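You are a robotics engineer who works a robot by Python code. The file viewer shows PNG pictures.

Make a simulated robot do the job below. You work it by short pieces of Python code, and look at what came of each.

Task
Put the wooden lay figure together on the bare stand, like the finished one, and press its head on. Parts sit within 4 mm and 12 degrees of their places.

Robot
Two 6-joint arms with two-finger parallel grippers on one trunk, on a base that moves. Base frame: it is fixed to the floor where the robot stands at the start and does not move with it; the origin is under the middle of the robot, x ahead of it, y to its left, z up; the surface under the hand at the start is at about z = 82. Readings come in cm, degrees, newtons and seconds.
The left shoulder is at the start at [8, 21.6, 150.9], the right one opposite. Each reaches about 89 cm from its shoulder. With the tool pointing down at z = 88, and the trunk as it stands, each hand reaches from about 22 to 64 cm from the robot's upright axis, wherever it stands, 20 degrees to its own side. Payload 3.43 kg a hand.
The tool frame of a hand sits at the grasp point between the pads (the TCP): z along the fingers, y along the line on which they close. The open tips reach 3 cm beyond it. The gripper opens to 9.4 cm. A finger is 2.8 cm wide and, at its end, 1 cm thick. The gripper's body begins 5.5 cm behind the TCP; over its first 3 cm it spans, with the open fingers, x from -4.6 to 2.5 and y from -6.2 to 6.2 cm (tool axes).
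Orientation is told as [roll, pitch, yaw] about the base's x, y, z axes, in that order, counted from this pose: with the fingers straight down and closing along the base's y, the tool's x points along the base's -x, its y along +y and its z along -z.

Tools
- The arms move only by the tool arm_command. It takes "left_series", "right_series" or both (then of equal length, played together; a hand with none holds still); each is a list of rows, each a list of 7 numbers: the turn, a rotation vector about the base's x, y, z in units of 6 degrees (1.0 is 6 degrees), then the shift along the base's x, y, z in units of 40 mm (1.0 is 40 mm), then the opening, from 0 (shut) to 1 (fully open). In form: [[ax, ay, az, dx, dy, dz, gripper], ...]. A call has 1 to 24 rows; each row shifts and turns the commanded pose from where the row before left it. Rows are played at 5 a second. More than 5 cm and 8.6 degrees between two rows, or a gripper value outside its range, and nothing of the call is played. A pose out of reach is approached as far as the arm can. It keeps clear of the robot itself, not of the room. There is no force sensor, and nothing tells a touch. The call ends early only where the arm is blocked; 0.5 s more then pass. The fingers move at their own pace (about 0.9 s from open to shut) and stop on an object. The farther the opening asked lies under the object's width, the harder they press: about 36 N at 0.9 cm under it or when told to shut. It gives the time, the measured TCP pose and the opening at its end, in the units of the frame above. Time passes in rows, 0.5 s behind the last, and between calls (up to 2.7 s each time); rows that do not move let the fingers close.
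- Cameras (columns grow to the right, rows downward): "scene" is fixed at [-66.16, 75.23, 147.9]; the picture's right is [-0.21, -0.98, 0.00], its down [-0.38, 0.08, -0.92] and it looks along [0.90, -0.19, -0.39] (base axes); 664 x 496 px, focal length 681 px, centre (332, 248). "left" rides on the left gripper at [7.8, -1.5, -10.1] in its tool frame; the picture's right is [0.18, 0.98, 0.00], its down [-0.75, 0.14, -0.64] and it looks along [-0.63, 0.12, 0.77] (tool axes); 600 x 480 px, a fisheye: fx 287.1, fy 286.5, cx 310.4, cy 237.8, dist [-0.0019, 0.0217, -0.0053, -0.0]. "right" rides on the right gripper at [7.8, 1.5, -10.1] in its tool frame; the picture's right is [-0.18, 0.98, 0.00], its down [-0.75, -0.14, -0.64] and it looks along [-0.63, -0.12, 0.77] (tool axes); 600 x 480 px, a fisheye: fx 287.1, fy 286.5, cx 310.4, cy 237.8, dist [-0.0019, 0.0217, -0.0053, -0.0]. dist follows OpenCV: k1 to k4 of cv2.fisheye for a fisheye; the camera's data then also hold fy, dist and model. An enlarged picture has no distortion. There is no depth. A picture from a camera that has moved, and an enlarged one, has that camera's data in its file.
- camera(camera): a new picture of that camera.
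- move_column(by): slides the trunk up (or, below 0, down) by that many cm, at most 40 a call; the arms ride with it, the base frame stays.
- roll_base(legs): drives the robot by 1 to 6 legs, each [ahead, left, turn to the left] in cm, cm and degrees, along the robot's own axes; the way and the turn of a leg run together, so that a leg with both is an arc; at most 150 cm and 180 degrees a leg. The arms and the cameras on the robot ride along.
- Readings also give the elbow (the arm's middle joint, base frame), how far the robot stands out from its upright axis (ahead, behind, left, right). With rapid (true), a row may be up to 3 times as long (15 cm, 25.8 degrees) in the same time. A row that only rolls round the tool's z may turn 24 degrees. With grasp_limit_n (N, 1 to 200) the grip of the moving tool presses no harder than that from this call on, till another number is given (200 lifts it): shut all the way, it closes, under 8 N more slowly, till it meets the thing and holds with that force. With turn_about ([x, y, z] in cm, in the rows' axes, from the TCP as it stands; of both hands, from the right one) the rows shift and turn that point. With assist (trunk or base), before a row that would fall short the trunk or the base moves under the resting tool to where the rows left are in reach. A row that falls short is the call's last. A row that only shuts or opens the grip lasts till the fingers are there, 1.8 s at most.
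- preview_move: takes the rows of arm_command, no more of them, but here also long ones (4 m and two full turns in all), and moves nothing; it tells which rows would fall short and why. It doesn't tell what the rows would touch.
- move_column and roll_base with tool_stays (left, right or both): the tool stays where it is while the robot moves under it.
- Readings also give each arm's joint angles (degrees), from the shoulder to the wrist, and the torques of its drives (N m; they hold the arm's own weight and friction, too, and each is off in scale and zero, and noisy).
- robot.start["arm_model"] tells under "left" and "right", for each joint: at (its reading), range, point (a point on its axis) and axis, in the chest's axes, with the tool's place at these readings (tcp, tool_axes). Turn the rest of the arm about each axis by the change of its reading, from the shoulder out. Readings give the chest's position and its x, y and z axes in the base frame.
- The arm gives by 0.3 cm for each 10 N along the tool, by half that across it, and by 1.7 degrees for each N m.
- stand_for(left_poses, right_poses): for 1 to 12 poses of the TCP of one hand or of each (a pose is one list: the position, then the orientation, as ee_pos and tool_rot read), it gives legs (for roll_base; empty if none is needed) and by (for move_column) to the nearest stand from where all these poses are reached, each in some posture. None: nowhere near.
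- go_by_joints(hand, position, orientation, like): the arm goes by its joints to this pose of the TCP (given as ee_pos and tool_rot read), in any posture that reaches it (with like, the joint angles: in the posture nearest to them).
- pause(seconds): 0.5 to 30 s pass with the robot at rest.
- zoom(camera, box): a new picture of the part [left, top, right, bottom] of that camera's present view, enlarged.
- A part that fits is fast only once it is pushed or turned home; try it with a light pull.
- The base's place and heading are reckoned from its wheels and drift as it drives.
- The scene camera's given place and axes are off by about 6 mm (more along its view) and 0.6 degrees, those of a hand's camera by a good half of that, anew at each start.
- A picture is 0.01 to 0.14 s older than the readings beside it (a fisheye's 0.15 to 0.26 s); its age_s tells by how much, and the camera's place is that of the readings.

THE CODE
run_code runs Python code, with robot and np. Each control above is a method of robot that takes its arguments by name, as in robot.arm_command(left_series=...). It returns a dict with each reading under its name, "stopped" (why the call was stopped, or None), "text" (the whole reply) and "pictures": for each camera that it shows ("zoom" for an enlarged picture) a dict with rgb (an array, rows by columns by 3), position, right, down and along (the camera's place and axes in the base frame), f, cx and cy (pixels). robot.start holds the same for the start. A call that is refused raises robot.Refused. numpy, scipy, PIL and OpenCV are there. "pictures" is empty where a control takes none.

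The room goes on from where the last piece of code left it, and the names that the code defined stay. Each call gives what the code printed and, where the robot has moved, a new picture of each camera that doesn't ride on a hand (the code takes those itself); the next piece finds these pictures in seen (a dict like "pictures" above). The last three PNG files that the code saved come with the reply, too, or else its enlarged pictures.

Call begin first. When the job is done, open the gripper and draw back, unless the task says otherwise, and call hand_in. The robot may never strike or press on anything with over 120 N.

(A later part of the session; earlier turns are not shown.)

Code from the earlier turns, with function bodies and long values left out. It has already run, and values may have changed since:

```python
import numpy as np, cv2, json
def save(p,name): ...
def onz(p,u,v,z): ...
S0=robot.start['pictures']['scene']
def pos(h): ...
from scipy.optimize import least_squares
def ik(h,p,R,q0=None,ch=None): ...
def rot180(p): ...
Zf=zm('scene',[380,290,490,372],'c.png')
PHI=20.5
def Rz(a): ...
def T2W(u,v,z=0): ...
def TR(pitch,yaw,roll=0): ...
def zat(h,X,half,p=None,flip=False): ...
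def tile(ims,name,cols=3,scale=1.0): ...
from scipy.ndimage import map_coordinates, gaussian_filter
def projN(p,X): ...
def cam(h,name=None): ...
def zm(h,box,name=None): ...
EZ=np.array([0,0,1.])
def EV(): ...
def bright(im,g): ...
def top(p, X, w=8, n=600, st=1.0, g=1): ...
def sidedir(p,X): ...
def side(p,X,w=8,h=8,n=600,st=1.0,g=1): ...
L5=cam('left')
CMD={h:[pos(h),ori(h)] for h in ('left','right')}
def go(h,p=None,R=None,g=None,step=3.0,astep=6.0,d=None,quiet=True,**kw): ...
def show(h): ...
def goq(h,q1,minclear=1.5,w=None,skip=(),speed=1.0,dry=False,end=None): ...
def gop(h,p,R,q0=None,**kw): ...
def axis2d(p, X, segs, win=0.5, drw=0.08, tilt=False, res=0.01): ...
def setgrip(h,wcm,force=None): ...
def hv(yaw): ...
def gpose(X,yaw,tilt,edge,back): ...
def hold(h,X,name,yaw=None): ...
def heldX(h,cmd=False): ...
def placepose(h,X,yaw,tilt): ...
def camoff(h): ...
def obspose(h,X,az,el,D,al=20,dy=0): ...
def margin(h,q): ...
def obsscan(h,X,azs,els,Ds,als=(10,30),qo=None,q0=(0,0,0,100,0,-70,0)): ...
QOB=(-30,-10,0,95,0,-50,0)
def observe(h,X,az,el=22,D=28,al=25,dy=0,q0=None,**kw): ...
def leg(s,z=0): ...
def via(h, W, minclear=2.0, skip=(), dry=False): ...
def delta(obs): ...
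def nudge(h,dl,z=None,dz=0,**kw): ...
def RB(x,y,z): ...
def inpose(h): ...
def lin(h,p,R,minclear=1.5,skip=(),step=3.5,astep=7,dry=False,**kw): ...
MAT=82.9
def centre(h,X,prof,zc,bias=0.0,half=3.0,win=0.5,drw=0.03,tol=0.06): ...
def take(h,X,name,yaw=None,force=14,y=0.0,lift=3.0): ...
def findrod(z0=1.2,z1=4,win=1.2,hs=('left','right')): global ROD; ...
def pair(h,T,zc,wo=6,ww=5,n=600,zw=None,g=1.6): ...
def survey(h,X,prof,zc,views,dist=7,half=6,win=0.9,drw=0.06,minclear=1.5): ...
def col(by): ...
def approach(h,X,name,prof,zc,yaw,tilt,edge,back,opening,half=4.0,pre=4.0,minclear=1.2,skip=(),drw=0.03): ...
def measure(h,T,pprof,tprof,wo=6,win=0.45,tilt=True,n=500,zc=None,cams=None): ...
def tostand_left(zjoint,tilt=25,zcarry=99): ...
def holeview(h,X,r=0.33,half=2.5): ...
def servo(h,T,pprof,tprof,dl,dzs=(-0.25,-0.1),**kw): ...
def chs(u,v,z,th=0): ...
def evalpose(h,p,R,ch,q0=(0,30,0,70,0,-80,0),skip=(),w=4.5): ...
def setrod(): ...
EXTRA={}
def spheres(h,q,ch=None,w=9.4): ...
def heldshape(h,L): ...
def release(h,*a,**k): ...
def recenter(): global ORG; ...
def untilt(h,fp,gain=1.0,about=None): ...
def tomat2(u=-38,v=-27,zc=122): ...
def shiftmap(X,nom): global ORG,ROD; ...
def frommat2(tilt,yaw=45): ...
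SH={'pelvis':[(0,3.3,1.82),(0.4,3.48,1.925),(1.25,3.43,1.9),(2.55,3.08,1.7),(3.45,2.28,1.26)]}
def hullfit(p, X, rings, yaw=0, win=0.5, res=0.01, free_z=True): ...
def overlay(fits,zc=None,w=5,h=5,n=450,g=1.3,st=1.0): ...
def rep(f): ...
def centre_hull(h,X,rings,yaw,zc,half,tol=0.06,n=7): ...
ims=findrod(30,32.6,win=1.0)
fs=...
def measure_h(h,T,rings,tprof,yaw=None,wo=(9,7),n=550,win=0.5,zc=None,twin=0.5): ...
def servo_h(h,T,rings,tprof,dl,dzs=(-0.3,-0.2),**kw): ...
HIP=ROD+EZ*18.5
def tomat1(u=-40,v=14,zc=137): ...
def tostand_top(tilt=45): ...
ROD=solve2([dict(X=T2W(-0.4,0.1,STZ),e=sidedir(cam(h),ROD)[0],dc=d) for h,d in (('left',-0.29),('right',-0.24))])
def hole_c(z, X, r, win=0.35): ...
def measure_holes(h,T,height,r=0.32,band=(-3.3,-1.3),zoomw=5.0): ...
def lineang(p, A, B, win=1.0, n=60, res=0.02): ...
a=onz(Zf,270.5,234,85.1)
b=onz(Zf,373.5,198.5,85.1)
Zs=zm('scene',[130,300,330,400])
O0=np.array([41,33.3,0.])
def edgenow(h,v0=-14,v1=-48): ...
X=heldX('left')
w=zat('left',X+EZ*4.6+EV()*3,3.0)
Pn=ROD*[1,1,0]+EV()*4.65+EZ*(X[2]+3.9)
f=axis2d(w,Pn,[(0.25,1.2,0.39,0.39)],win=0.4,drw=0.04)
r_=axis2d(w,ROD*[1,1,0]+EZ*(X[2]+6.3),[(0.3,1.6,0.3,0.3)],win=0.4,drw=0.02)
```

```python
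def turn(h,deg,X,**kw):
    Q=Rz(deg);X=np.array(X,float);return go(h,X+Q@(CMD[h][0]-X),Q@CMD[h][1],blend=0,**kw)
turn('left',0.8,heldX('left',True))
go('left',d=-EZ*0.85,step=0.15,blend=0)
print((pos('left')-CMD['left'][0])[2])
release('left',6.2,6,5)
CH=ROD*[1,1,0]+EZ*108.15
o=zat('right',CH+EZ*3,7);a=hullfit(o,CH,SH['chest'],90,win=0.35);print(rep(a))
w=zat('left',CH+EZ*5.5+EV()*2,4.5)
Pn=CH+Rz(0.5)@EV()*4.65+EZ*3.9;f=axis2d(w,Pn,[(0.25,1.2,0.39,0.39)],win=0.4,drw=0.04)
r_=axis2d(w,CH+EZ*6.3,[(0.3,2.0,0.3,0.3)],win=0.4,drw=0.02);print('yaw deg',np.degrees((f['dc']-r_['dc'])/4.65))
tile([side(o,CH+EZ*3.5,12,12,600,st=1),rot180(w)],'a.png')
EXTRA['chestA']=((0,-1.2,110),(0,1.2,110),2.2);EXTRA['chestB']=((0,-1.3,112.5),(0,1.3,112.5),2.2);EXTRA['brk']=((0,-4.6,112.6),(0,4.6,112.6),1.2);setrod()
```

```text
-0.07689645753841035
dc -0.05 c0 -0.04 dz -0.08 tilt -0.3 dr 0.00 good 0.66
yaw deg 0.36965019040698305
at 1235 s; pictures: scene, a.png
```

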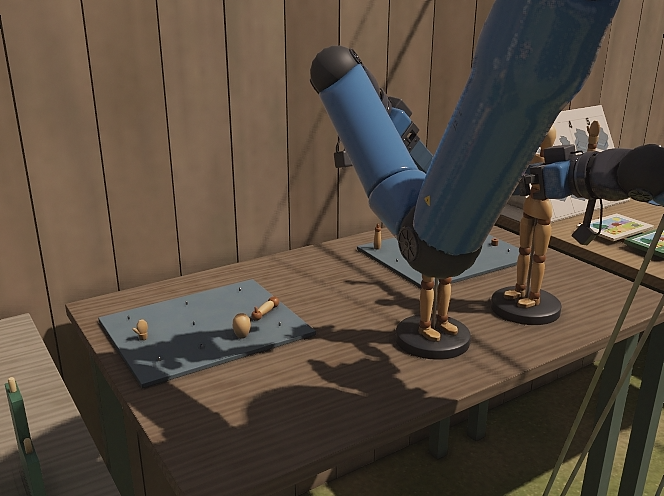

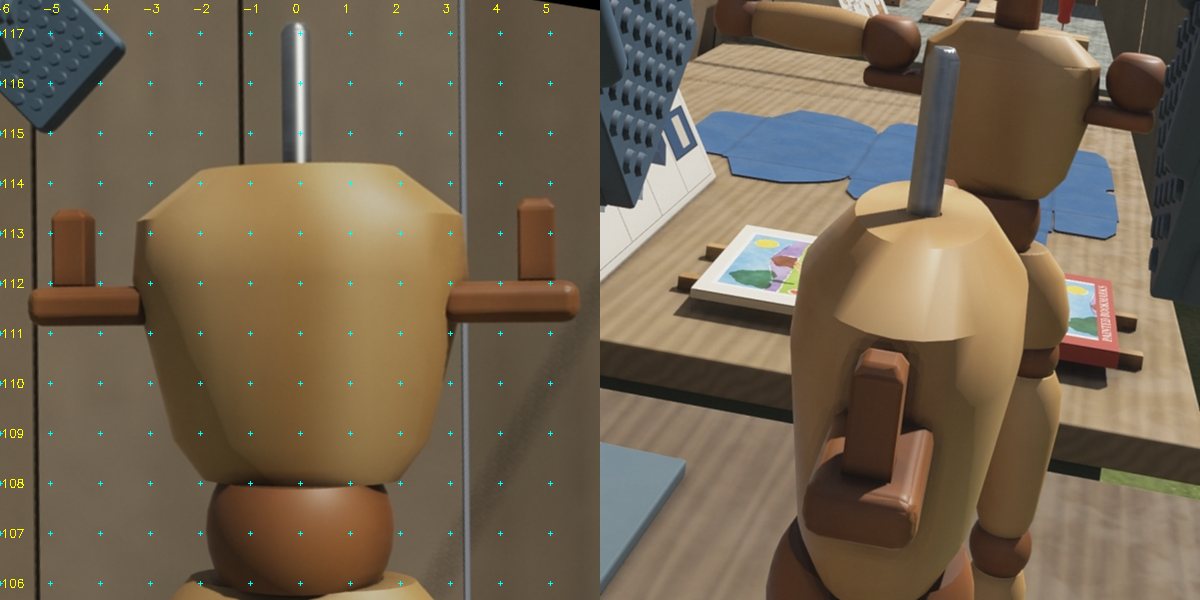

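```python
np.set_printoptions(precision=2,suppress=True,linewidth=200)
for n in ['OBS','EXTRA','BUILT','PT','PROF','SH','P_ROD','P_KNEE','P_SHIN','P_HIP','QPARK','QUP','QUP2','QOB','QOR','QIN','HELD','ROD','ORG','PHI','CH','TOP','PINR']:
    print(n, globals()[n])
show('left');show('right')
print(robot.start['arm_model'])
```

```text
OBS {'rod': ((np.float64(-0.40000000000000113), np.float64(0.1000000000000011), 84), (np.float64(-0.40000000000000113), np.float64(0.1000000000000011), 117.3), 0.35), 'disc': ((-0.5, 0, 77.5), (-0.5, 0, 77.6), 7.0), 'figarms': ((-12.3, -23, 113), (9.3, -24.8, 113), 1.8), 'figh1': ((-12.3, -23, 113), (-12.3, -23, 122), 1.8), 'figh2': ((9.3, -24.8, 113), (9.3, -24.8, 122), 1.8), 'figleg0': ((-3.5, -23.8, 85), (-3.5, -23.8, 102), 1.9), 'figtr0': ((-2.5999999999999996, -23.8, 104), (-2.5999999999999996, -23.8, 113), 2.7), 'figft0': ((-3.5, -23.8, 85), (-3.5, -20.8, 85), 1.5), 'figleg1': ((0.7000000000000002, -23.8, 85), (0.7000000000000002, -23.8, 102), 1.9), 'figtr1': ((-0.19999999999999996, -23.8, 104), (-0.19999999999999996, -23.8, 113), 2.7), 'figft1': ((0.7000000000000002, -23.8, 85), (0.7000000000000002, -20.8, 85), 1.5), 'fighead': ((-1.4, -23.8, 115), (-1.4, -23.8, 119.3), 2.0), 'hand1': ((27.3, 47.1, 83), (27.3, 47.1, 85.50000000000001), 1.8), 'head': ((18.4, 31.4, 83), (18.4, 31.4, 86.2), 1.9), 'ua1': ((24.4, 23.1, 82.39), (24.4, 23.1, 82.7), 3.7), 'neck': ((26.5, -41.8, 83.49), (26.5, -41.8, 83.8), 1.1), 'hand2': ((30.4, -37.6, 83), (30.4, -37.6, 85.50000000000001), 1.8), 'ua2': ((35.2, -32.7, 82.09), (35.2, -32.7, 82.4), 4.0), 'fa2': ((39.9, -31.9, 83), (39.9, -31.9, 88.7), 1.2), 'fa1': ((40.3, -14.9, 83), (40.3, -14.9, 88.7), 1.2), 'legL': ((np.float64(-0.39999999999999747), np.float64(2.210000000000003), np.float64(85.18)), (np.float64(-0.39999999999999747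), np.float64(2.210000000000003), np.float64(102.58000000000001)), 1.55), 'poster': ((42, -62, 83), (42, -62, 112), 6.0), 'toeL': ((np.float64(-0.39999999999999747), np.float64(2.210000000000003), np.float64(84.48)), (np.float64(-3.2000000000000006), np.float64(2.2100000000000026), np.float64(84.48)), 1.2), 'legR': ((np.float64(-0.40000000000000474), np.float64(-2.010000000000001), np.float64(85.18)), (np.float64(-0.40000000000000474), np.float64(-2.010000000000001), np.float64(102.58000000000001)), 1.55), 'toeR': ((np.float64(-0.40000000000000474), np.float64(-2.010000000000001), np.float64(84.48)), (np.float64(-3.2000000000000077), np.float64(-2.0100000000000016), np.float64(84.48)), 1.2), 'pelvisA': ((np.float64(-0.40000000000000113), np.float64(-1.3999999999999988), np.float64(104.0)), (np.float64(-0.40000000000000113), np.float64(1.6000000000000012), np.float64(104.0)), 2.2), 'waistA': ((np.float64(-0.40000000000000113), np.float64(0.1000000000000011), np.float64(106.5)), (np.float64(-0.40000000000000113), np.float64(0.1000000000000011), np.float64(107.0)), 2.0), 'chestA': ((np.float64(-0.40000000000000113), np.float64(-1.0999999999999988), np.float64(110.0)), (np.float64(-0.40000000000000113), np.float64(1.3000000000000012), np.float64(110.0)), 2.2), 'chestB': ((np.float64(-0.40000000000000113), np.float64(-1.1999999999999988), np.float64(112.5)), (np.float64(-0.40000000000000113), np.float64(1.4000000000000012), np.float64(112.5)), 2.2), 'brk': ((np.float64(-0.40000000000000113), np.float64(-4.499999999999998), np.float64(112.6)), (np.float64(-0.40000000000000113), np.float64(4.700000000000001), np.float64(112.6)), 1.2)}
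EXTRA {'pelvisA': ((0, -1.5, 104), (0, 1.5, 104), 2.2), 'waistA': ((0, 0, 106.5), (0, 0, 107), 2.0), 'chestA': ((0, -1.2, 110), (0, 1.2, 110), 2.2), 'chestB': ((0, -1.3, 112.5), (0, 1.3, 112.5), 2.2), 'brk': ((0, -4.6, 112.6), (0, 4.6, 112.6), 1.2)}
BUILT {'L': 18.4, 'R': 18.4}
PT {'thigh1': (36.2, 47.3, 8.9, 1.6), 'chest': (36.3, 35.1, 6.3, 3.4), 'shin1': (36.2, 23.2, 9.5, 1.3), 'knee1': (32.0, 43.0, 1.7, 1.1), 'hand1': (27.3, 47.1, 3.9, 1.6), 'waist': (23.9, 38.9, 2.1, 1.8), 'head': (18.4, 31.4, 4.7, 1.7), 'foot1': (16.9, 49.4, 4, 1.2), 'ua1': (24.4, 23.1, 3, 3.5), 'pelvis': (18.8, -32.9, 3.5, 3.5), 'neck': (26.5, -41.8, 1.5, 0.9), 'knee2': (32, -17, 1.7, 1.1), 'hand2': (30.4, -37.6, 3.9, 1.6), 'ua2': (35.2, -32.7, 3, 3.8), 'thigh2': (39.9, -42.2, 8.9, 1.6), 'fa2': (39.9, -31.9, 6.5, 1), 'fa1': (40.3, -14.9, 6.5, 1), 'shin2': (40.1, -23.4, 9.5, 1.3)}
PROF {'footpeg': [(3.05, 3.85, 0.29, 0.29)], 'heel': [(0.3, 1.1, 1.05, 1.05)], 'foot': [(1.7, 2.3, 1.04, 1.04), (2.9, 3.6, 0.29, 0.29)], 'rod': [(1.2, 4, 0.29, 0.29)], 'shin': [(1.0, 4.4, 0.94, 1.23), (7.0, 9.0, 0.29, 0.29)], 'thigh': [(0.8, 4.2, 1.14, 1.5), (6.7, 7.2, 1.16, 1.16)]}
SH {'pelvis': [(0, 3.3, 1.82), (0.4, 3.48, 1.925), (1.25, 3.43, 1.9), (2.55, 3.08, 1.7), (3.45, 2.28, 1.26)], 'waist': [(0, 1.6, 1.6), (0.25, 1.72, 1.72), (0.55, 1.82, 1.82), (1.06, 1.88, 1.88), (1.57, 1.82, 1.82), (1.87, 1.72, 1.72), (2.12, 1.6, 1.6)], 'chest': [(0, 1.95, 1.19), (0.9, 2.52, 1.54), (3.75, 3.33, 2.03), (5.15, 3.3, 2.0), (6.2, 2.0, 1.21)]}
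P_ROD [(-3.3, -1.2, 0.3, 0.3)]
P_KNEE [(0.45, 0.8, 1.16, 1.2), (0.8, 1.15, 1.2, 1.16)]
P_SHIN [(0.3, 2.8, 0.87, 1.09)]
P_HIP [(-0.9, -0.4, 1.17, 1.17), (0.15, 0.7, 0.29, 0.29)]
QPARK {'right': array([  88.,    2.,    0.,  138.,    0., -100.,    0.]), 'left': array([  85.,    3.,    0.,  135.,    0., -112.,    0.])}
QUP [  0.  15.   0. 120.   0. -85.   0.]
QUP2 [ -6.  40.   0.  87.   0. -80.   0.]
QOB (-30, -10, 0, 95, 0, -50, 0)
QOR (-10, -15, 0, 105, 15, -50, -25)
QIN {'right': array([ -5.5, -36.1,   0. , 137.8,  13.7, -84.6, -38.6])}
HELD {'right': None, 'left': {'name': 'chest', 'off': array([2.82, 0.  , 5.43]), 'up': array([-0.71, -0.  , -0.71]), 'fw': array([-0.71, -0.  ,  0.71]), 'sph': None}}
ROD [40.56 34.6  84.18]
ORG [40.97 34.65  0.  ]
PHI 20.5
CH [ 40.56  34.6  108.15]
TOP [ 40.56  34.6  117.15]
PINR [41.27 31.16 84.15]
left T [ -0.71   8.04 118.79] rpy [0.3, -44.9, -89.2] w 6.2 j [-6.9, 20.4, 0.0, 105.5, 48.4, -110.2, -59.2]
right T [-13.25  -3.79 116.28] rpy [0.0, -75.1, 10.5] w 9.42 j [-36.7, -34.7, 0.0, 137.1, -45.4, -38.4, 46.0]
{'left': {'at': [13.67, 4.28, 0.0, 110.74, 0.03, -114.97, -13.63], 'range': [[-107.0, 107.0], [-66.0, 124.0], [0.0, 0.0], [2.0, 147.0], [-164.0, 164.0], [-115.0, 115.0], [-172.0, 172.0]], 'point': [[7.97, 21.55, 10.21], [7.97, 21.56, 0.02], [8.76, 21.75, -10.82], [14.19, 23.07, -35.84], [24.66, 25.62, -34.9], [43.67, 30.24, -25.76], [43.68, 30.24, -32.76]], 'axis': [[-0.0002, -0.0001, 1.0], [0.2364, -0.9717, 0.0], [0.0, 0.0, 0.0], [0.2364, -0.9717, 0.0], [-0.8804, -0.2142, -0.4231], [0.2361, -0.9717, 0.0005], [-0.0011, 0.0002, 1.0]], 'slides': [False, False, False, False, False, False, False], 'tcp': [43.7, 30.24, -46.26], 'tool_axes': [[-1.0, -0.0005, -0.0011], [-0.0005, 1.0, -0.0002], [0.0011, -0.0002, -1.0]]}, 'right': {'at':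 [-24.72, 11.65, 0.0, 101.28, -0.09, -112.84, 24.55], 'range': [[-107.0, 107.0], [-66.0, 124.0], [0.0, 0.0], [2.0, 147.0], [-164.0, 164.0], [-115.0, 115.0], [-172.0, 172.0]], 'point': [[7.97, -21.57, 10.21], [7.97, -21.57, 0.02], [9.97, -20.65, -10.63], [17.92, -16.99, -34.73], [27.73, -12.47, -34.17], [45.79, -4.16, -25.75], [45.81, -4.16, -32.75]], 'axis': [[0.0002, 0.0001, -1.0], [0.4182, -0.9084, 0.0], [0.0, 0.0, 0.0], [0.4182, -0.9084, 0.0], [0.8365, 0.3851, 0.3899], [0.4176, -0.9086, 0.0015], [0.0023, -0.0006, -1.0]], 'slides': [False, False, False, False, False, False, False], 'tcp': [45.84, -4.17, -46.25], 'tool_axes': [[-1.0, -0.0024, -0.0023], [-0.0024, 1.0, -0.0006], [0.0023, -0.0006, -1.0]]}}
at 1235 s; pictures: none, as the robot has not moved
```

```python
s=robot.camera(camera='scene')['pictures']['scene'];save(s,'s.png')
tile([cam('left'),cam('right')],'a.png')
```

```text
at 1235 s; pictures: s.png, a.png
```

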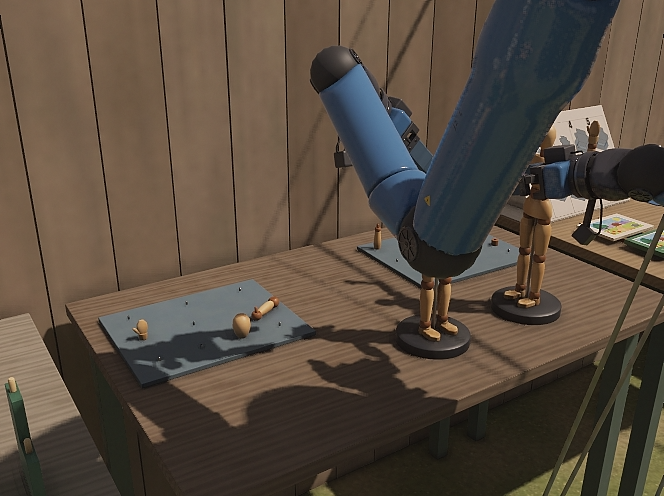

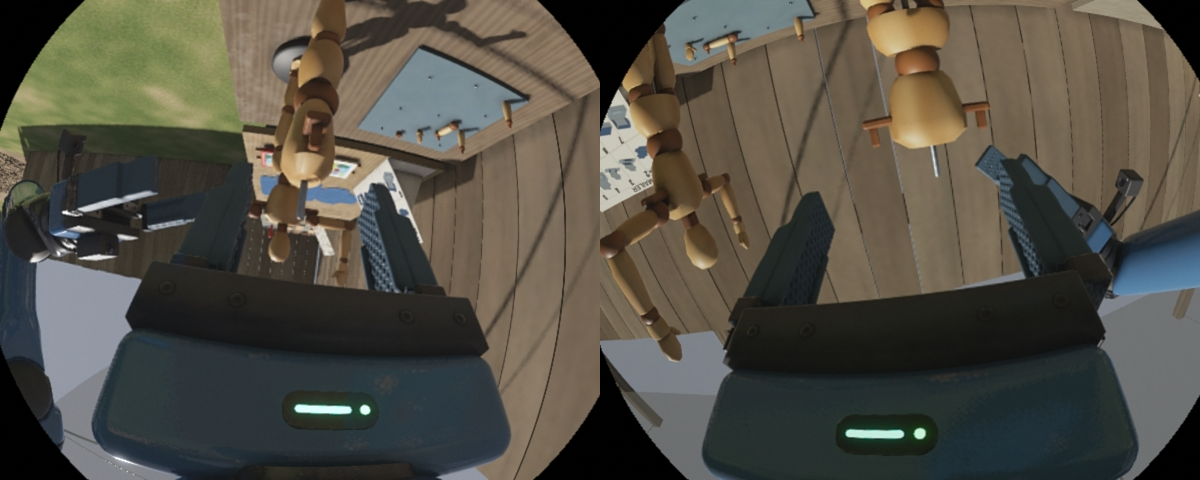

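```python
Xn=T2W(26.5,-41.8,MAT)
for st in ((-38,-27,122),(-38,-27,130),(-38,-29,136)):
  for yw in (0,20,45):
    for tl in (40,50):
        p,R=gpose(Xn,yw,tl,1.3,0.0)
        print(st,yw,tl,evalpose('right',p,R,chs(*st),skip=('neck','table')))
print('place')
for st in ((-52,5.5,150.3),(-52,12,150.3),(-56,12,150.3)):
  for yw in (0,15,30,45):
    for tl in (45,55):
        p,R=gpose(ROD*[1,1,0]+EZ*117.6,yw,tl,1.3,0.0)
        print(st,yw,tl,evalpose('right',p,R,chs(*st),q0=(-20,-10,0,120,0,-80,0),skip=('rod',),w=2))
```

```text
(-38, -27, 122) 0 40 ([-9, 16, 0, 107, -6, -83, 8], (1.5, 'hand2/finger'))
(-38, -27, 122) 0 50 ([-10, 10, 0, 110, -8, -70, 9], (1.7, 'hand2/finger'))
(-38, -27, 122) 20 40 ([-2, 16, 0, 106, 11, -84, -15], (2.5, 'hand2/finger'))
(-38, -27, 122) 20 50 ([-1, 10, 0, 109, 15, -71, -18], (2.7, 'hand2/finger'))
(-38, -27, 122) 45 40 ([5, 21, 0, 99, 29, -91, -42], (3.7, 'hand2/finger'))
(-38, -27, 122) 45 50 ([8, 17, 0, 100, 38, -83, -46], (3.9, 'hand2/finger'))
(-38, -27, 130) 0 40 ([-9, 11, 0, 98, -6, -70, 9], (1.5, 'hand2/finger'))
(-38, -27, 130) 0 50 ([-10, 6, 0, 99, -9, -56, 12], (1.7, 'hand2/finger'))
(-38, -27, 130) 20 40 ([-2, 12, 0, 97, 12, -71, -18], (2.5, 'hand2/finger'))
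(-38, -27, 130) 20 50 ([-1, 7, 0, 98, 17, -58, -22], (2.7, 'hand2/finger'))
(-38, -27, 130) 45 40 ([5, 18, 0, 89, 30, -80, -48], (3.7, 'hand2/finger'))
(-38, -27, 130) 45 50 ([8, 14, 0, 89, 40, -72, -55], (3.9, 'hand2/finger'))
(-38, -29, 136) 0 40 ([-12, 11, 0, 88, -9, -60, 14], (1.5, 'hand2/finger'))
(-38, -29, 136) 0 50 ([-13, 6, 0, 89, -14, -46, 18], (1.7, 'hand2/finger'))
(-38, -29, 136) 20 40 ([-5, 11, 0, 88, 11, -60, -17], (2.5, 'hand2/finger'))
(-38, -29, 136) 20 50 ([-4, 6, 0, 88, 17, -47, -22], (2.7, 'hand2/finger'))
(-38, -29, 136) 45 40 ([2, 17, 0, 80, 30, -70, -51], (3.7, 'hand2/finger'))
(-38, -29, 136) 45 50 ([5, 14, 0, 79, 42, -62, -60], (3.9, 'hand2/finger'))
place
(-52, 5.5, 150.3) 0 45 ([-31, 6, 0, 132, -21, -96, 20], (3.6, 'chestB/finger'))
(-52, 5.5, 150.3) 0 55 ([-34, -1, 0, 133, -27, -83, 25], (3.4, 'chestB/finger'))
(-52, 5.5, 150.3) 15 45 ([-23, 4, 0, 134, -6, -93, 6], (3.5, 'chestB/finger'))
(-52, 5.5, 150.3) 15 55 ([-24, -4, 0, 136, -8, -77, 7], (3.4, 'chestB/finger'))
(-52, 5.5, 150.3) 30 45 ([-15, 4, 0, 134, 11, -94, -10], (3.5, 'chestB/finger'))
(-52, 5.5, 150.3) 30 55 ([-14, -3, 0, 135, 14, -78, -12], (3.4, 'chestB/finger'))
(-52, 5.5, 150.3) 45 45 ([-8, 7, 0, 130, 26, -98, -24], (3.5, 'chestB/finger'))
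(-52, 5.5, 150.3) 45 55 ([-5, 0, 0, 131, 32, -85, -29], (3.4, 'chestB/finger'))
(-52, 12, 150.3) 0 45 ([-20, 2, 0, 137, -14, -95, 13], (3.6, 'chestB/finger'))
(-52, 12, 150.3) 0 55 ([-22, -6, 0, 138, -18, -79, 16], (3.4, 'chestB/finger'))
(-52, 12, 150.3) 15 45 ([-11, 1, 0, 138, 3, -94, -3], (3.5, 'chestB/finger'))
(-52, 12, 150.3) 15 55 ([-11, -7, 0, 139, 4, -77, -3], (3.4, 'chestB/finger'))
(-52, 12, 150.3) 30 45 ([-3, 3, 0, 136, 19, -96, -18], (3.5, 'chestB/finger'))
(-52, 12, 150.3) 30 55 ([0, -4, 0, 136, 24, -82, -22], (3.4, 'chestB/finger'))
(-52, 12, 150.3) 45 45 ([4, 6, 0, 131, 33, -102, -31], (3.5, 'chestB/finger'))
(-52, 12, 150.3) 45 55 ([7, 1, 0, 131, 41, -90, -36], (3.4, 'chestB/finger'))
(-56, 12, 150.3) 0 45 ([-17, 7, 0, 130, -12, -93, 12], (3.6, 'chestB/finger'))
(-56, 12, 150.3) 0 55 ([-19, 0, 0, 131, -16, -78, 14], (3.4, 'chestB/finger'))
(-56, 12, 150.3) 15 45 ([-10, 6, 0, 131, 4, -92, -4], (3.5, 'chestB/finger'))
(-56, 12, 150.3) 15 55 ([-9, -1, 0, 132, 5, -77, -4], (3.4, 'chestB/finger'))
(-56, 12, 150.3) 30 45 ([-2, 8, 0, 129, 19, -95, -19], (3.5, 'chestB/finger'))
(-56, 12, 150.3) 30 55 ([0, 2, 0, 130, 24, -81, -22], (3.4, 'chestB/finger'))
(-56, 12, 150.3) 45 45 ([3, 12, 0, 124, 32, -100, -32], (3.5, 'chestB/finger'))
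(-56, 12, 150.3) 45 55 ([7, 6, 0, 124, 40, -89, -37], (3.4, 'chestB/finger'))
at 1235 s; pictures: none, as the robot has not moved
```

```python
go('left',d=EV()*4+EZ*1)
tomat2(-38,-27,132)
Xn=T2W(26.5,-41.8,MAT)
P_NECK=[(0.25,1.2,0.82,0.82)]
Xn,fs=survey('right',Xn,P_NECK,1.0,[(0,45),(50,45)],dist=7,half=4,win=0.9,drw=0.06)
tile([overlay([f],None,5,5,500,g=1.4,st=0.5) for f in fs],'a.png')
cam('right','b.png')
```

```text
Traceback (most recent call last):
  File "code158", line 2, in <module>
    tomat2(-38,-27,132)
    ~~~~~~^^^^^^^^^^^^^
  File "code100", line 6, in tomat2
    lin('left',T2W(-14,24,max(pos('left')[2],106)),TR(30,-30))
    ~~~^^^^^^^^^^^^^^^^^^^^^^^^^^^^^^^^^^^^^^^^^^^^^^^^^^^^^^^
  File "code65", line 11, in lin
    if e>0.05: raise RuntimeError('unreachable at %.2f %s %.2f'%(s,q,e))
               ^^^^^^^^^^^^^^^^^^^^^^^^^^^^^^^^^^^^^^^^^^^^^^^^^^^^^^^^^
RuntimeError: unreachable at 0.50 [   2.8     6.48    0.    131.94   37.98 -115.    -38.94] 0.14
at 1236 s; pictures: scene
```

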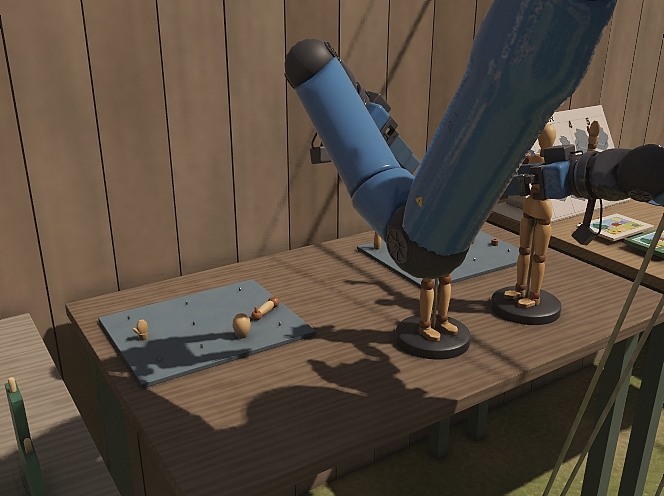

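```python
lin('left',T2W(-6,22,112),TR(42,-55))
lin('left',T2W(-14,24,106),TR(30,-30))
lin('right',T2W(-21,-7,110),TR(55,20))
tomat2(-38,-27,132)
Xn=T2W(26.5,-41.8,MAT)
P_NECK=[(0.25,1.2,0.82,0.82)]
Xn,fs=survey('right',Xn,P_NECK,1.0,[(0,45),(50,45)],dist=7,half=4,win=0.9,drw=0.06)
tile([overlay([f],None,5,5,500,g=1.4,st=0.5) for f in fs],'a.png')
cam('right','b.png')
```

```text
drive [[0.0, 0.0, -1.0], [-9.6, -0.0, 0.0]] (10.6, 'figarms/body')
base at [-62.58   5.31 150.46] 20.39040054858513
drive [[0.4, -32.2, 0.0]] (16.0, 'figh1/body')
base at [-61.56 -26.72 150.52] 20.181848838478725
drive [[23.6, -0.7, 0.0]] (13.7, 'poster/finger')
base at [-38.76 -27.12 150.42] 20.12016579283529
chest z 132.01
[ 26.47 -42.17  82.9 ] [(0.37, 0.01, 0.36), (0.24, 0.02, 0.29)]
at 1277 s; pictures: scene, a.png, b.png
```

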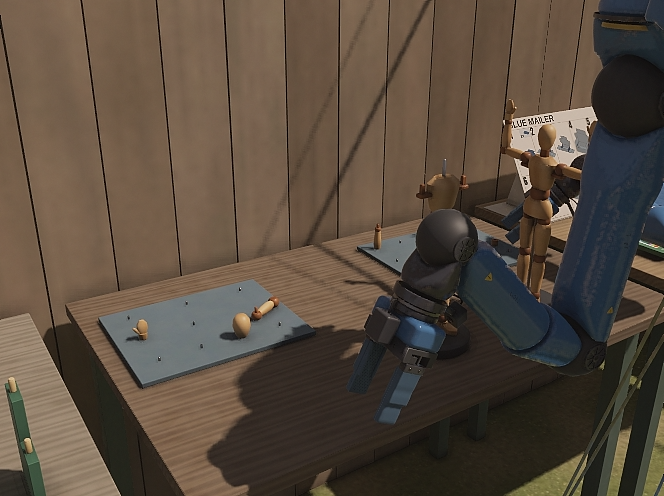

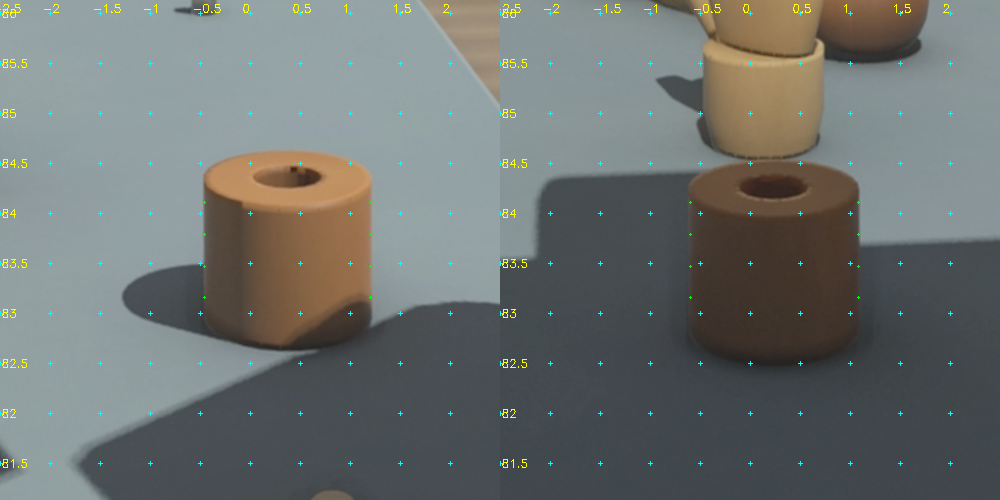

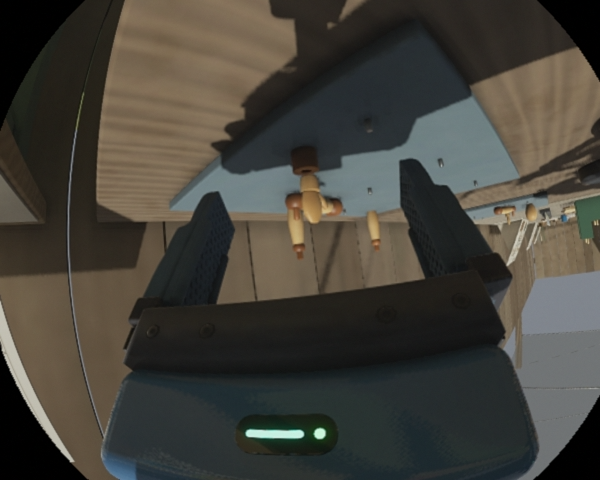

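```python
shiftmap(Xn,(26.5,-41.8))
Xn,f=approach('right',Xn,'neck',P_NECK,0.7,20,45,0.5,-0.72,4.0,half=3.0)
z=zat('right',Xn+EZ*0.8,3.5)
tile([overlay([f],None,5,5,500,g=1.6,st=0.5),bright(rot180(z)['rgb'],1.6)],'a.png');show('right')
```

```text
map shifted [-0.03 -0.37  0.  ]
y 0.021 s 0.25 dr 0.01
z error -0.08
right T [ 25.21 -42.42  86.16] rpy [0.1, -44.9, 20.2] w 3.98 j [-1.8, 11.0, 0.0, 92.4, 15.1, -61.1, -21.0]
at 1285 s; pictures: scene, a.png
```

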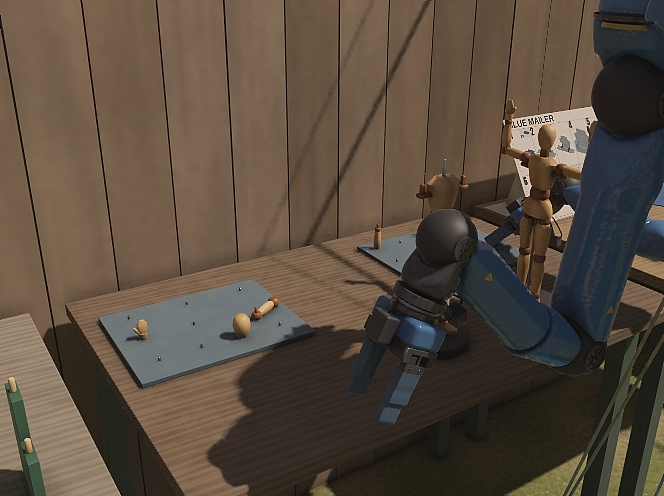

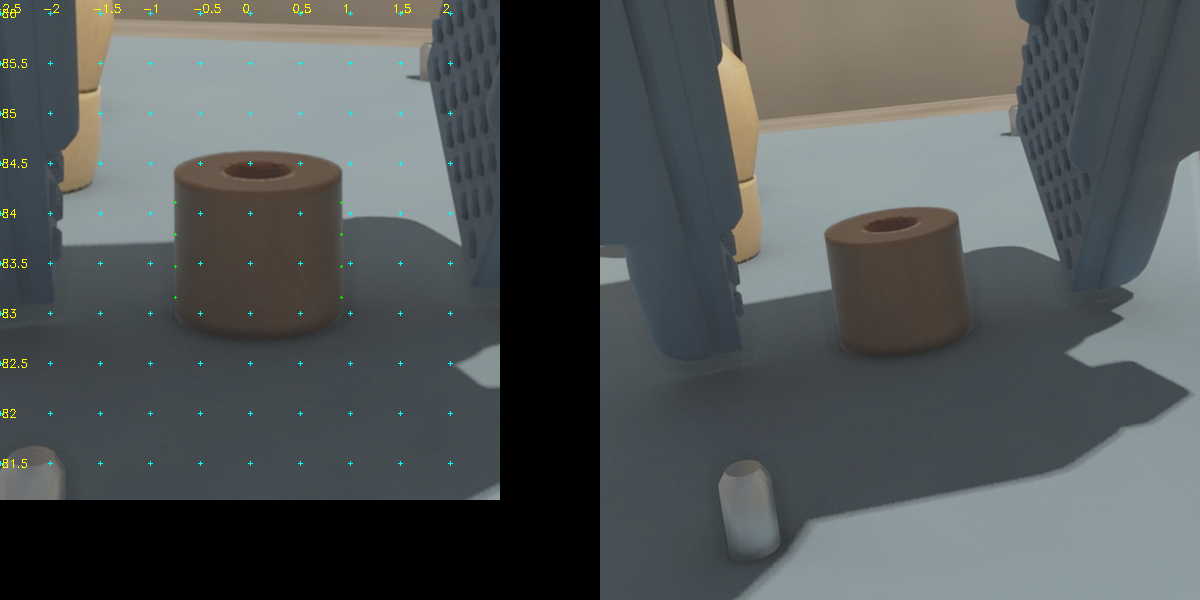

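```python
take('right',Xn,'neck',force=12,lift=4)
heldshape('right',[(0.7,1.0)])
X=heldX('right');f=axis2d(zat('right',X+EZ*0.7,3),X,P_NECK,win=0.4,drw=0.03,tilt=True);print(f['dc'],f['s'],np.degrees(f['t']))
zu=zat('right',T2W(35.3,-32.5,84),7)
tile([overlay([f],None,4,4,600,g=1.6,st=0.5),bright(rot180(zu)['rgb'],1.2)],'a.png');show('right')
```

```text
width 1.61
width 1.61 off [ 1.3  -0.01  3.31]
0.10000000000000042 0.1937813851395798 1.5000000000000002
right T [ 25.03 -42.2   90.3 ] rpy [0.1, -44.7, 20.2] w 1.61 j [-2.0, 11.8, 0.0, 98.6, 14.1, -67.9, -18.8]
at 1292 s; pictures: scene, a.png
```

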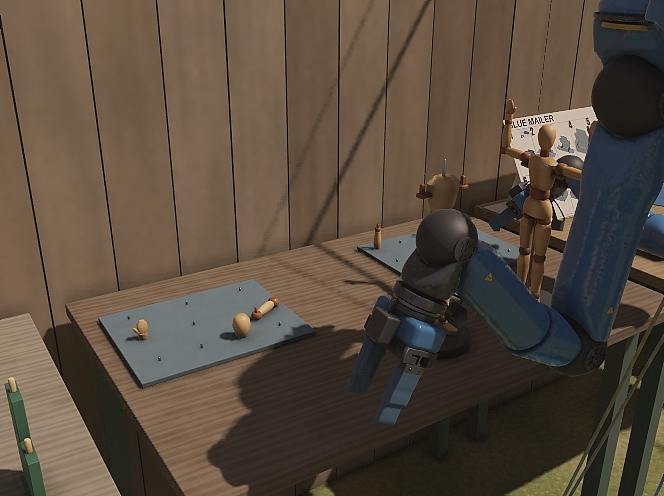

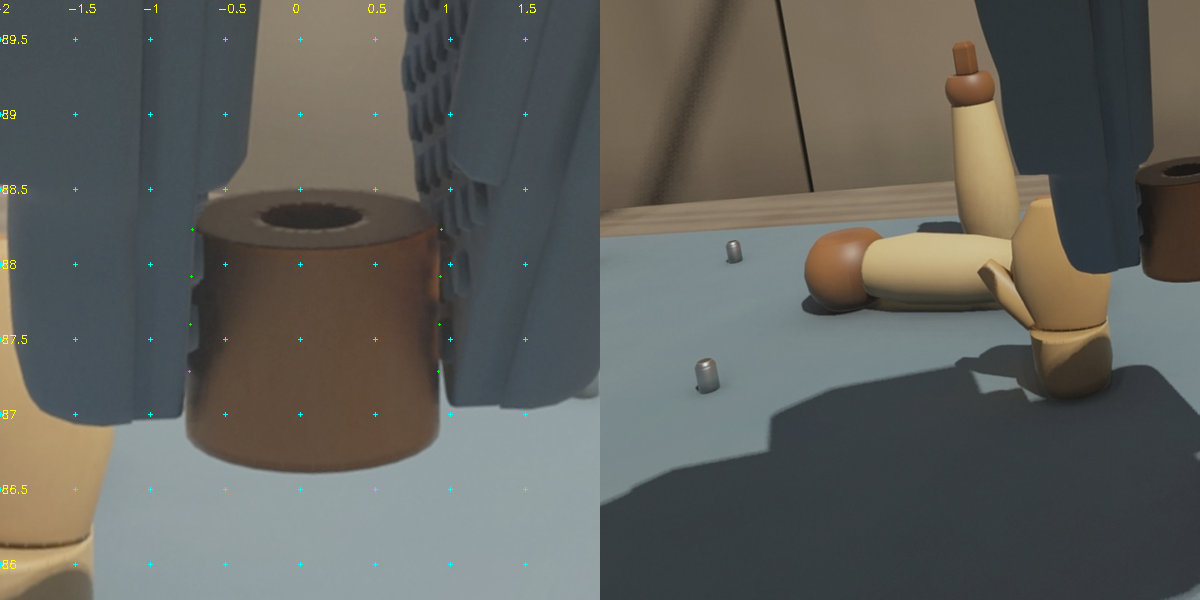

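```python
go('right',d=[0,0,6])
frommat2(45,20)
goq('left',[30,0,0,125,0,-100,0]); gop('left',T2W(-16,24,102),TR(35,-15),QOB)
TOP=ROD*[1,1,0]+EZ*117.15
pw,Rw=placepose('right',TOP+EZ*1.0,10,45);qw,e=ik('right',pw,Rw,(-20,0,0,130,0,-90,0));print(qw,e)
obsscan('left',TOP,(-60,-75,-85),(-15,-8),(22,26),(25,32),qo=qw,q0=(10,0,0,110,40,-70,-40))
```

```text
chest z 150.59
drive [[-25.6, -0.2, 0.0]] (14.6, 'poster/finger')
base at [-64.44 -26.64 150.63] 19.45687914296997
drive [[0.0, 0.0, 1.0], [0.1, 32.1, 0.0]] (19.7, 'figarms/finger')
base at [-64.08   5.23 150.54] 20.578845238317072
drive [[12.0, 0.0, 0.0]] (11.7, 'figarms/body')
base at [-52.46   5.64 150.64] 20.702240109702718
[-24.94   5.26   0.   132.6  -10.66 -93.83  10.12] 1.664908359092223e-14
-60 -15 22 25 [ -1.  -8.   0. 116.  69. -65. -64.] (5.1, 'brk/finger')
-60 -15 22 32 [ -3.  -6.   0. 117.  61. -68. -58.] (4.1, 'brk/finger')
-60 -15 26 25 [  6. -11.   0. 117.  73. -71. -68.] (7.4, 'arm:finger/body')
-60 -15 26 32 [  4. -10.   0. 118.  64. -72. -63.] (6.6, 'brk/finger')
-60 -8 22 25 [ -2.  -5.   0. 121.  59. -71. -54.] (4.3, 'arm:finger/body')
-60 -8 22 32 [ -4.  -4.   0. 121.  52. -75. -50.] (4.5, 'arm:body/body')
-60 -8 26 25 [  5.  -9.   0. 123.  63. -76. -58.] (6.2, 'arm:finger/body')
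-60 -8 26 32 [  2.  -7.   0. 123.  56. -79. -54.] (7.2, 'brk/finger')
-75 -15 22 25 [  3.   4.   0. 104.  77. -82. -70.] (5.2, 'brk/finger')
-75 -15 22 32 [  2.   5.   0. 105.  69. -84. -67.] (4.2, 'brk/finger')
-75 -15 26 25 [  9.   3.   0. 103.  79. -87. -73.] (7.3, 'brk/finger')
-75 -15 26 32 [  7.   3.   0. 105.  72. -88. -71.] (6.5, 'brk/finger')
-75 -8 22 25 [  2.   6.   0. 109.  69. -86. -63.] (5.2, 'arm:finger/body')
-75 -8 22 32 [  0.   7.   0. 109.  62. -88. -61.] (4.7, 'brk/finger')
-75 -8 26 25 [  8.   5.   0. 109.  72. -91. -66.] (7.4, 'arm:finger/body')
-75 -8 26 32 [  6.   5.   0. 110.  65. -93. -64.] (7.1, 'brk/finger')
-85 -15 22 25 [  4.  12.   0.  93.  80. -92. -74.] (4.6, 'brk/finger')
-85 -15 22 32 [  2.  13.   0.  95.  73. -93. -73.] (3.5, 'brk/finger')
-85 -15 26 25 [  9.  12.   0.  92.  81. -96. -77.] (6.8, 'brk/finger')
-85 -15 26 32 [  7.  12.   0.  93.  74. -97. -76.] (5.9, 'brk/finger')
-85 -8 22 25 [  3.  14.   0.  98.  73. -95. -69.] (5.2, 'brk/finger')
-85 -8 22 32 [  1.  14.   0.  99.  66. -96. -67.] (4.0, 'brk/finger')
-85 -8 26 25 [  8.  13.   0.  97.  75. -99. -71.] (7.4, 'brk/finger')
-85 -8 26 32 [   6.   14.    0.   99.   68. -100.  -70.] (6.6, 'brk/finger')
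at 1321 s; pictures: scene
```

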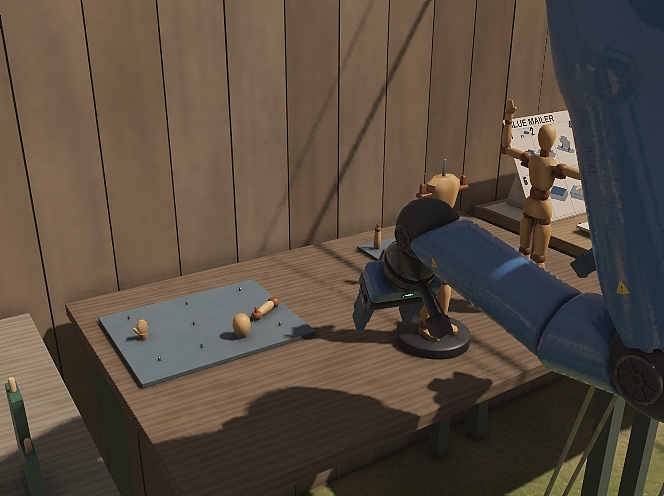

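```python
setgrip('left',9.4)
observe('left',TOP,-78,-8,26,25,q0=(8,5,0,109,72,-91,-66))
p,R=placepose('right',TOP+EZ*1.5-hv(10)*3.5,10,45)
lin('right',T2W(-16,-3,116),TR(48,12));lin('right',p,R)
ims=findrod(30.9,32.6,1.2);recenter();TOP=ROD*[1,1,0]+EZ*117.15
tile([side(zat('left',TOP,5),TOP,8,8,600,g=1.4),side(zat('right',TOP,5),TOP,8,8,600,g=1.4)],'a.png');tile(ims,'b.png')
```

```text
Traceback (most recent call last):
  File "code163", line 4, in <module>
    lin('right',T2W(-16,-3,116),TR(48,12));lin('right',p,R)
    ~~~^^^^^^^^^^^^^^^^^^^^^^^^^^^^^^^^^^^
  File "code65", line 11, in lin
    if e>0.05: raise RuntimeError('unreachable at %.2f %s %.2f'%(s,q,e))
               ^^^^^^^^^^^^^^^^^^^^^^^^^^^^^^^^^^^^^^^^^^^^^^^^^^^^^^^^^
RuntimeError: unreachable at 1.00 [-36.15 -26.1    0.   147.   -18.56 -76.23  21.4 ] 0.20
at 1326 s; pictures: scene
```

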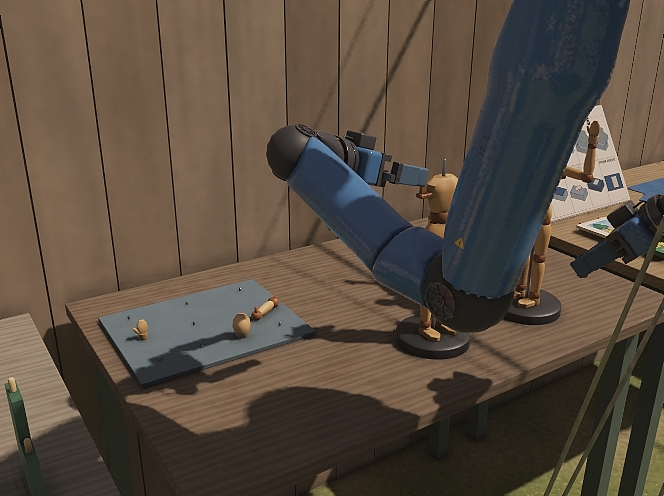

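```python
lin('right',T2W(-13,-3,114),TR(48,12));lin('right',p,R)
ims=findrod(30.9,32.6,1.2);recenter();TOP=ROD*[1,1,0]+EZ*117.15
tile([side(zat('left',TOP,5),TOP,8,8,600,g=1.4),side(zat('right',TOP,5),TOP,8,8,600,g=1.4)],'a.png');tile(ims,'b.png')
```

```text
rod [-0.69  0.33 84.18] [0.24, -0.26] [0.22, 0.17]
at 1330 s; pictures: scene, a.png, b.png
```

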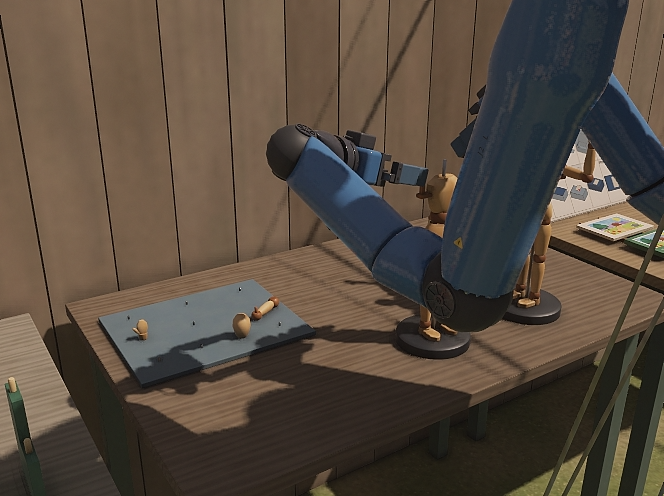

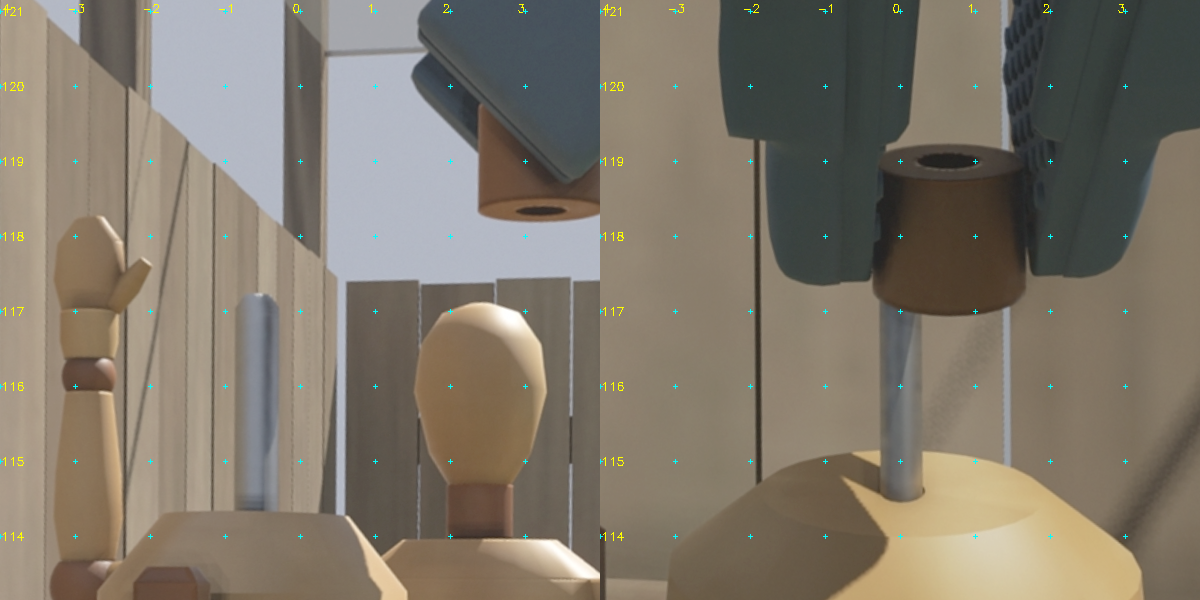

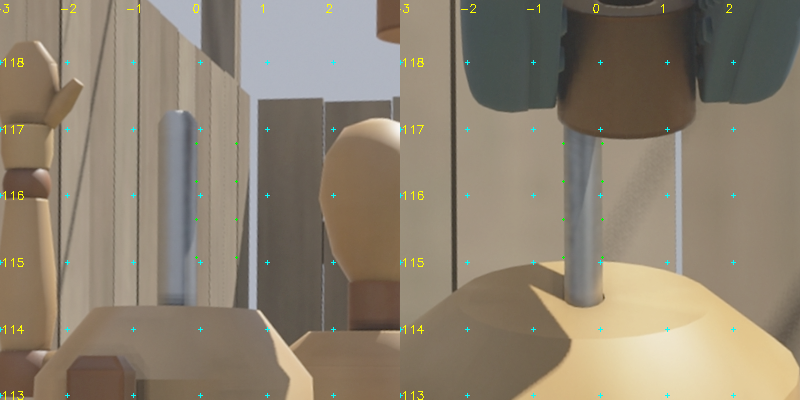

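```python
zl=zat('left',TOP,5);ROD=ROD+sidedir(zl,TOP)[0]*(-0.58)
ims=findrod(30.9,32.6,0.2);recenter();TOP=ROD*[1,1,0]+EZ*117.15
p,R=placepose('right',TOP+EZ*1.1,10,45);lin('right',p,R,skip=('rod',),step=1.5,blend=0)
o,w=pair('right',TOP,0.3,5,5);tile(ims,'b.png')
```

```text
rod [ 0.18  0.15 84.18] [0.0, 0.06] [0.16, 0.14]
held [ -0.36   0.07 118.14] T [ -0.4    0.1  117.15] read-cmd [ 0.04 -0.03 -0.11]
at 1332 s; pictures: scene, a.png, b.png
```

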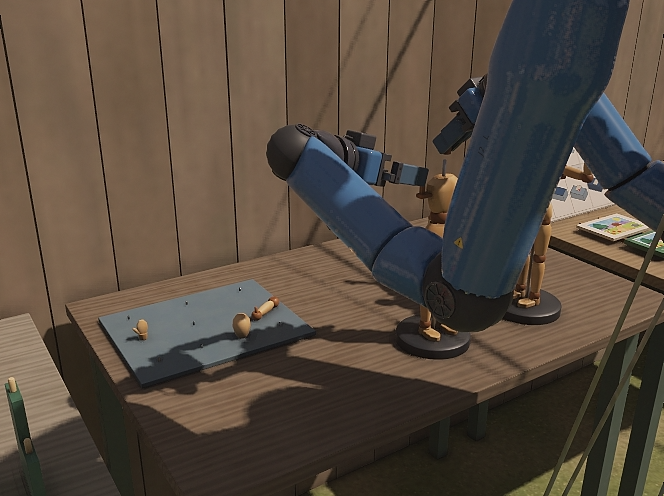

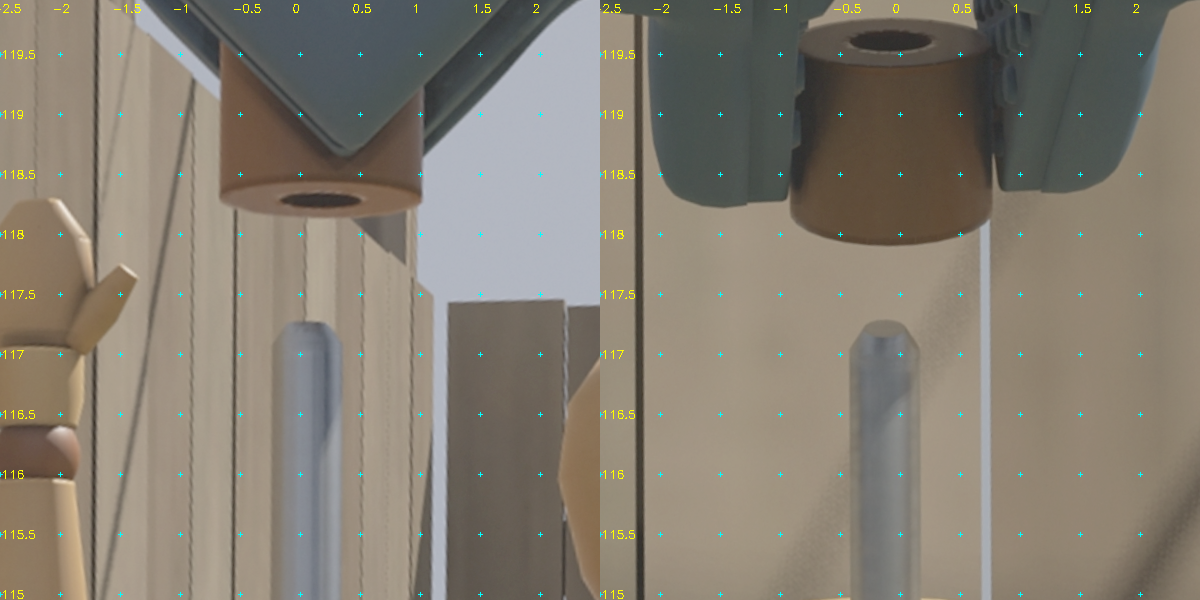

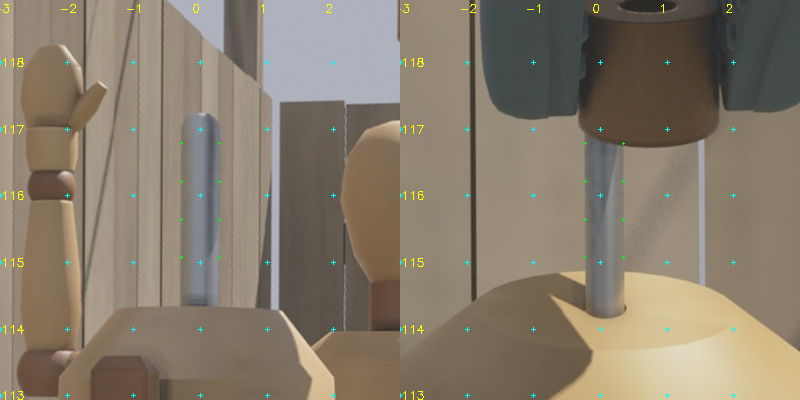

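```python
PN=[(0.12,0.7,0.83,0.83)];P_RT=[(-1.8,-0.3,0.29,0.29)]
dl,Xt,fp=measure('right',TOP,PN,P_RT,wo=4,win=0.28,tilt=False)
p,Xt,sp=servo('right',TOP,PN,P_RT,dl,dzs=(-0.35,-0.25),wo=4,win=0.28,tilt=False);print(sp)
```

```text
left part 0.17 (s 0.30 dr 0.01 tilt 0.0) peg 0.05 (s 0.18)
right part -0.07 (s 0.20 dr 0.00 tilt 0.0) peg -0.12 (s 0.16)
delta uv [-0.11 -0.06] read-cmd [ 0.04 -0.03 -0.11] gap 0.99
left part 0.03 (s 0.24 dr 0.02 tilt 0.0) peg 0.05 (s 0.18)
right part -0.05 (s 0.21 dr 0.00 tilt 0.0) peg -0.07 (s 0.17)
delta uv [ 0.02 -0.02] read-cmd [-0.06  0.07 -0.07] gap 0.68
left part 0.06 (s 0.25 dr 0.01 tilt 0.0) peg 0.04 (s 0.19)
right part -0.08 (s 0.18 dr -0.01 tilt 0.0) peg -0.05 (s 0.17)
delta uv [-0.03  0.03] read-cmd [0.06 0.09 0.05] gap 0.55
ideal [[-1.65, -0.12], [-1.74, -0.02], [-1.62, 0.01]]
0.09860858380761783
at 1334 s; pictures: scene, a.png
```

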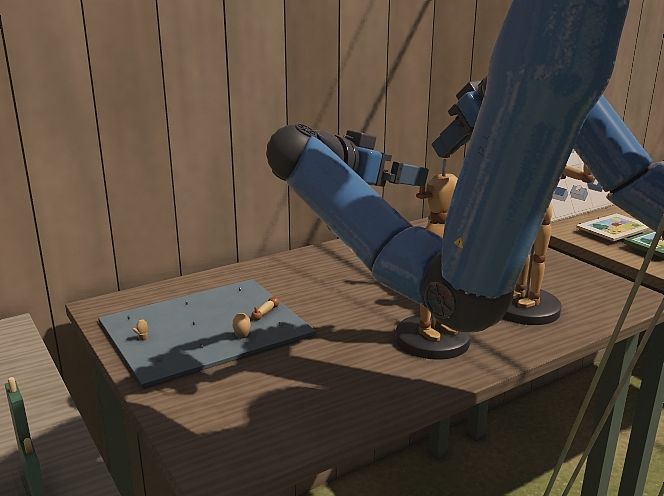

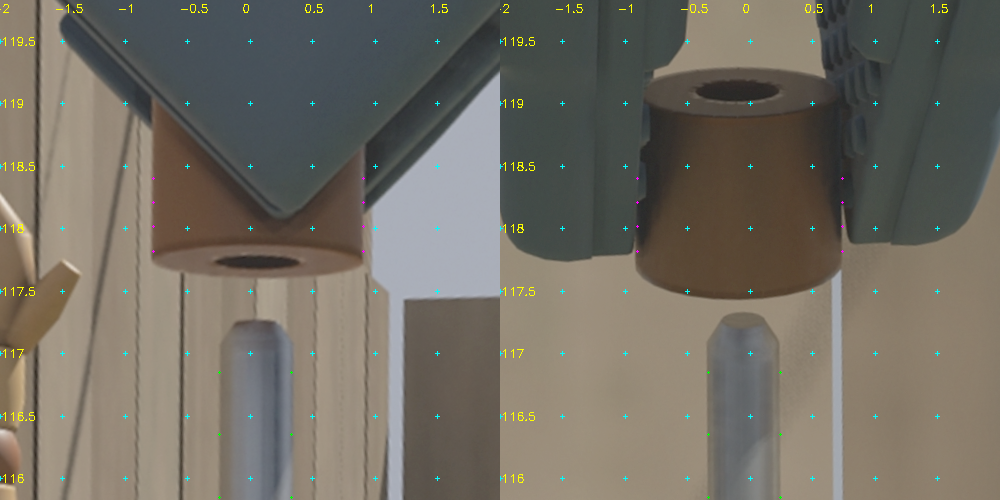

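```python
go('right',p-EZ*1.1,step=0.15,blend=0)
o,w=pair('right',TOP,-0.5,5,5)
```

```text
held [ -0.3    0.15 116.63] T [ -0.4    0.1  117.15] read-cmd [-0.03 -0.06  0.08]
at 1336 s; pictures: scene, a.png
```

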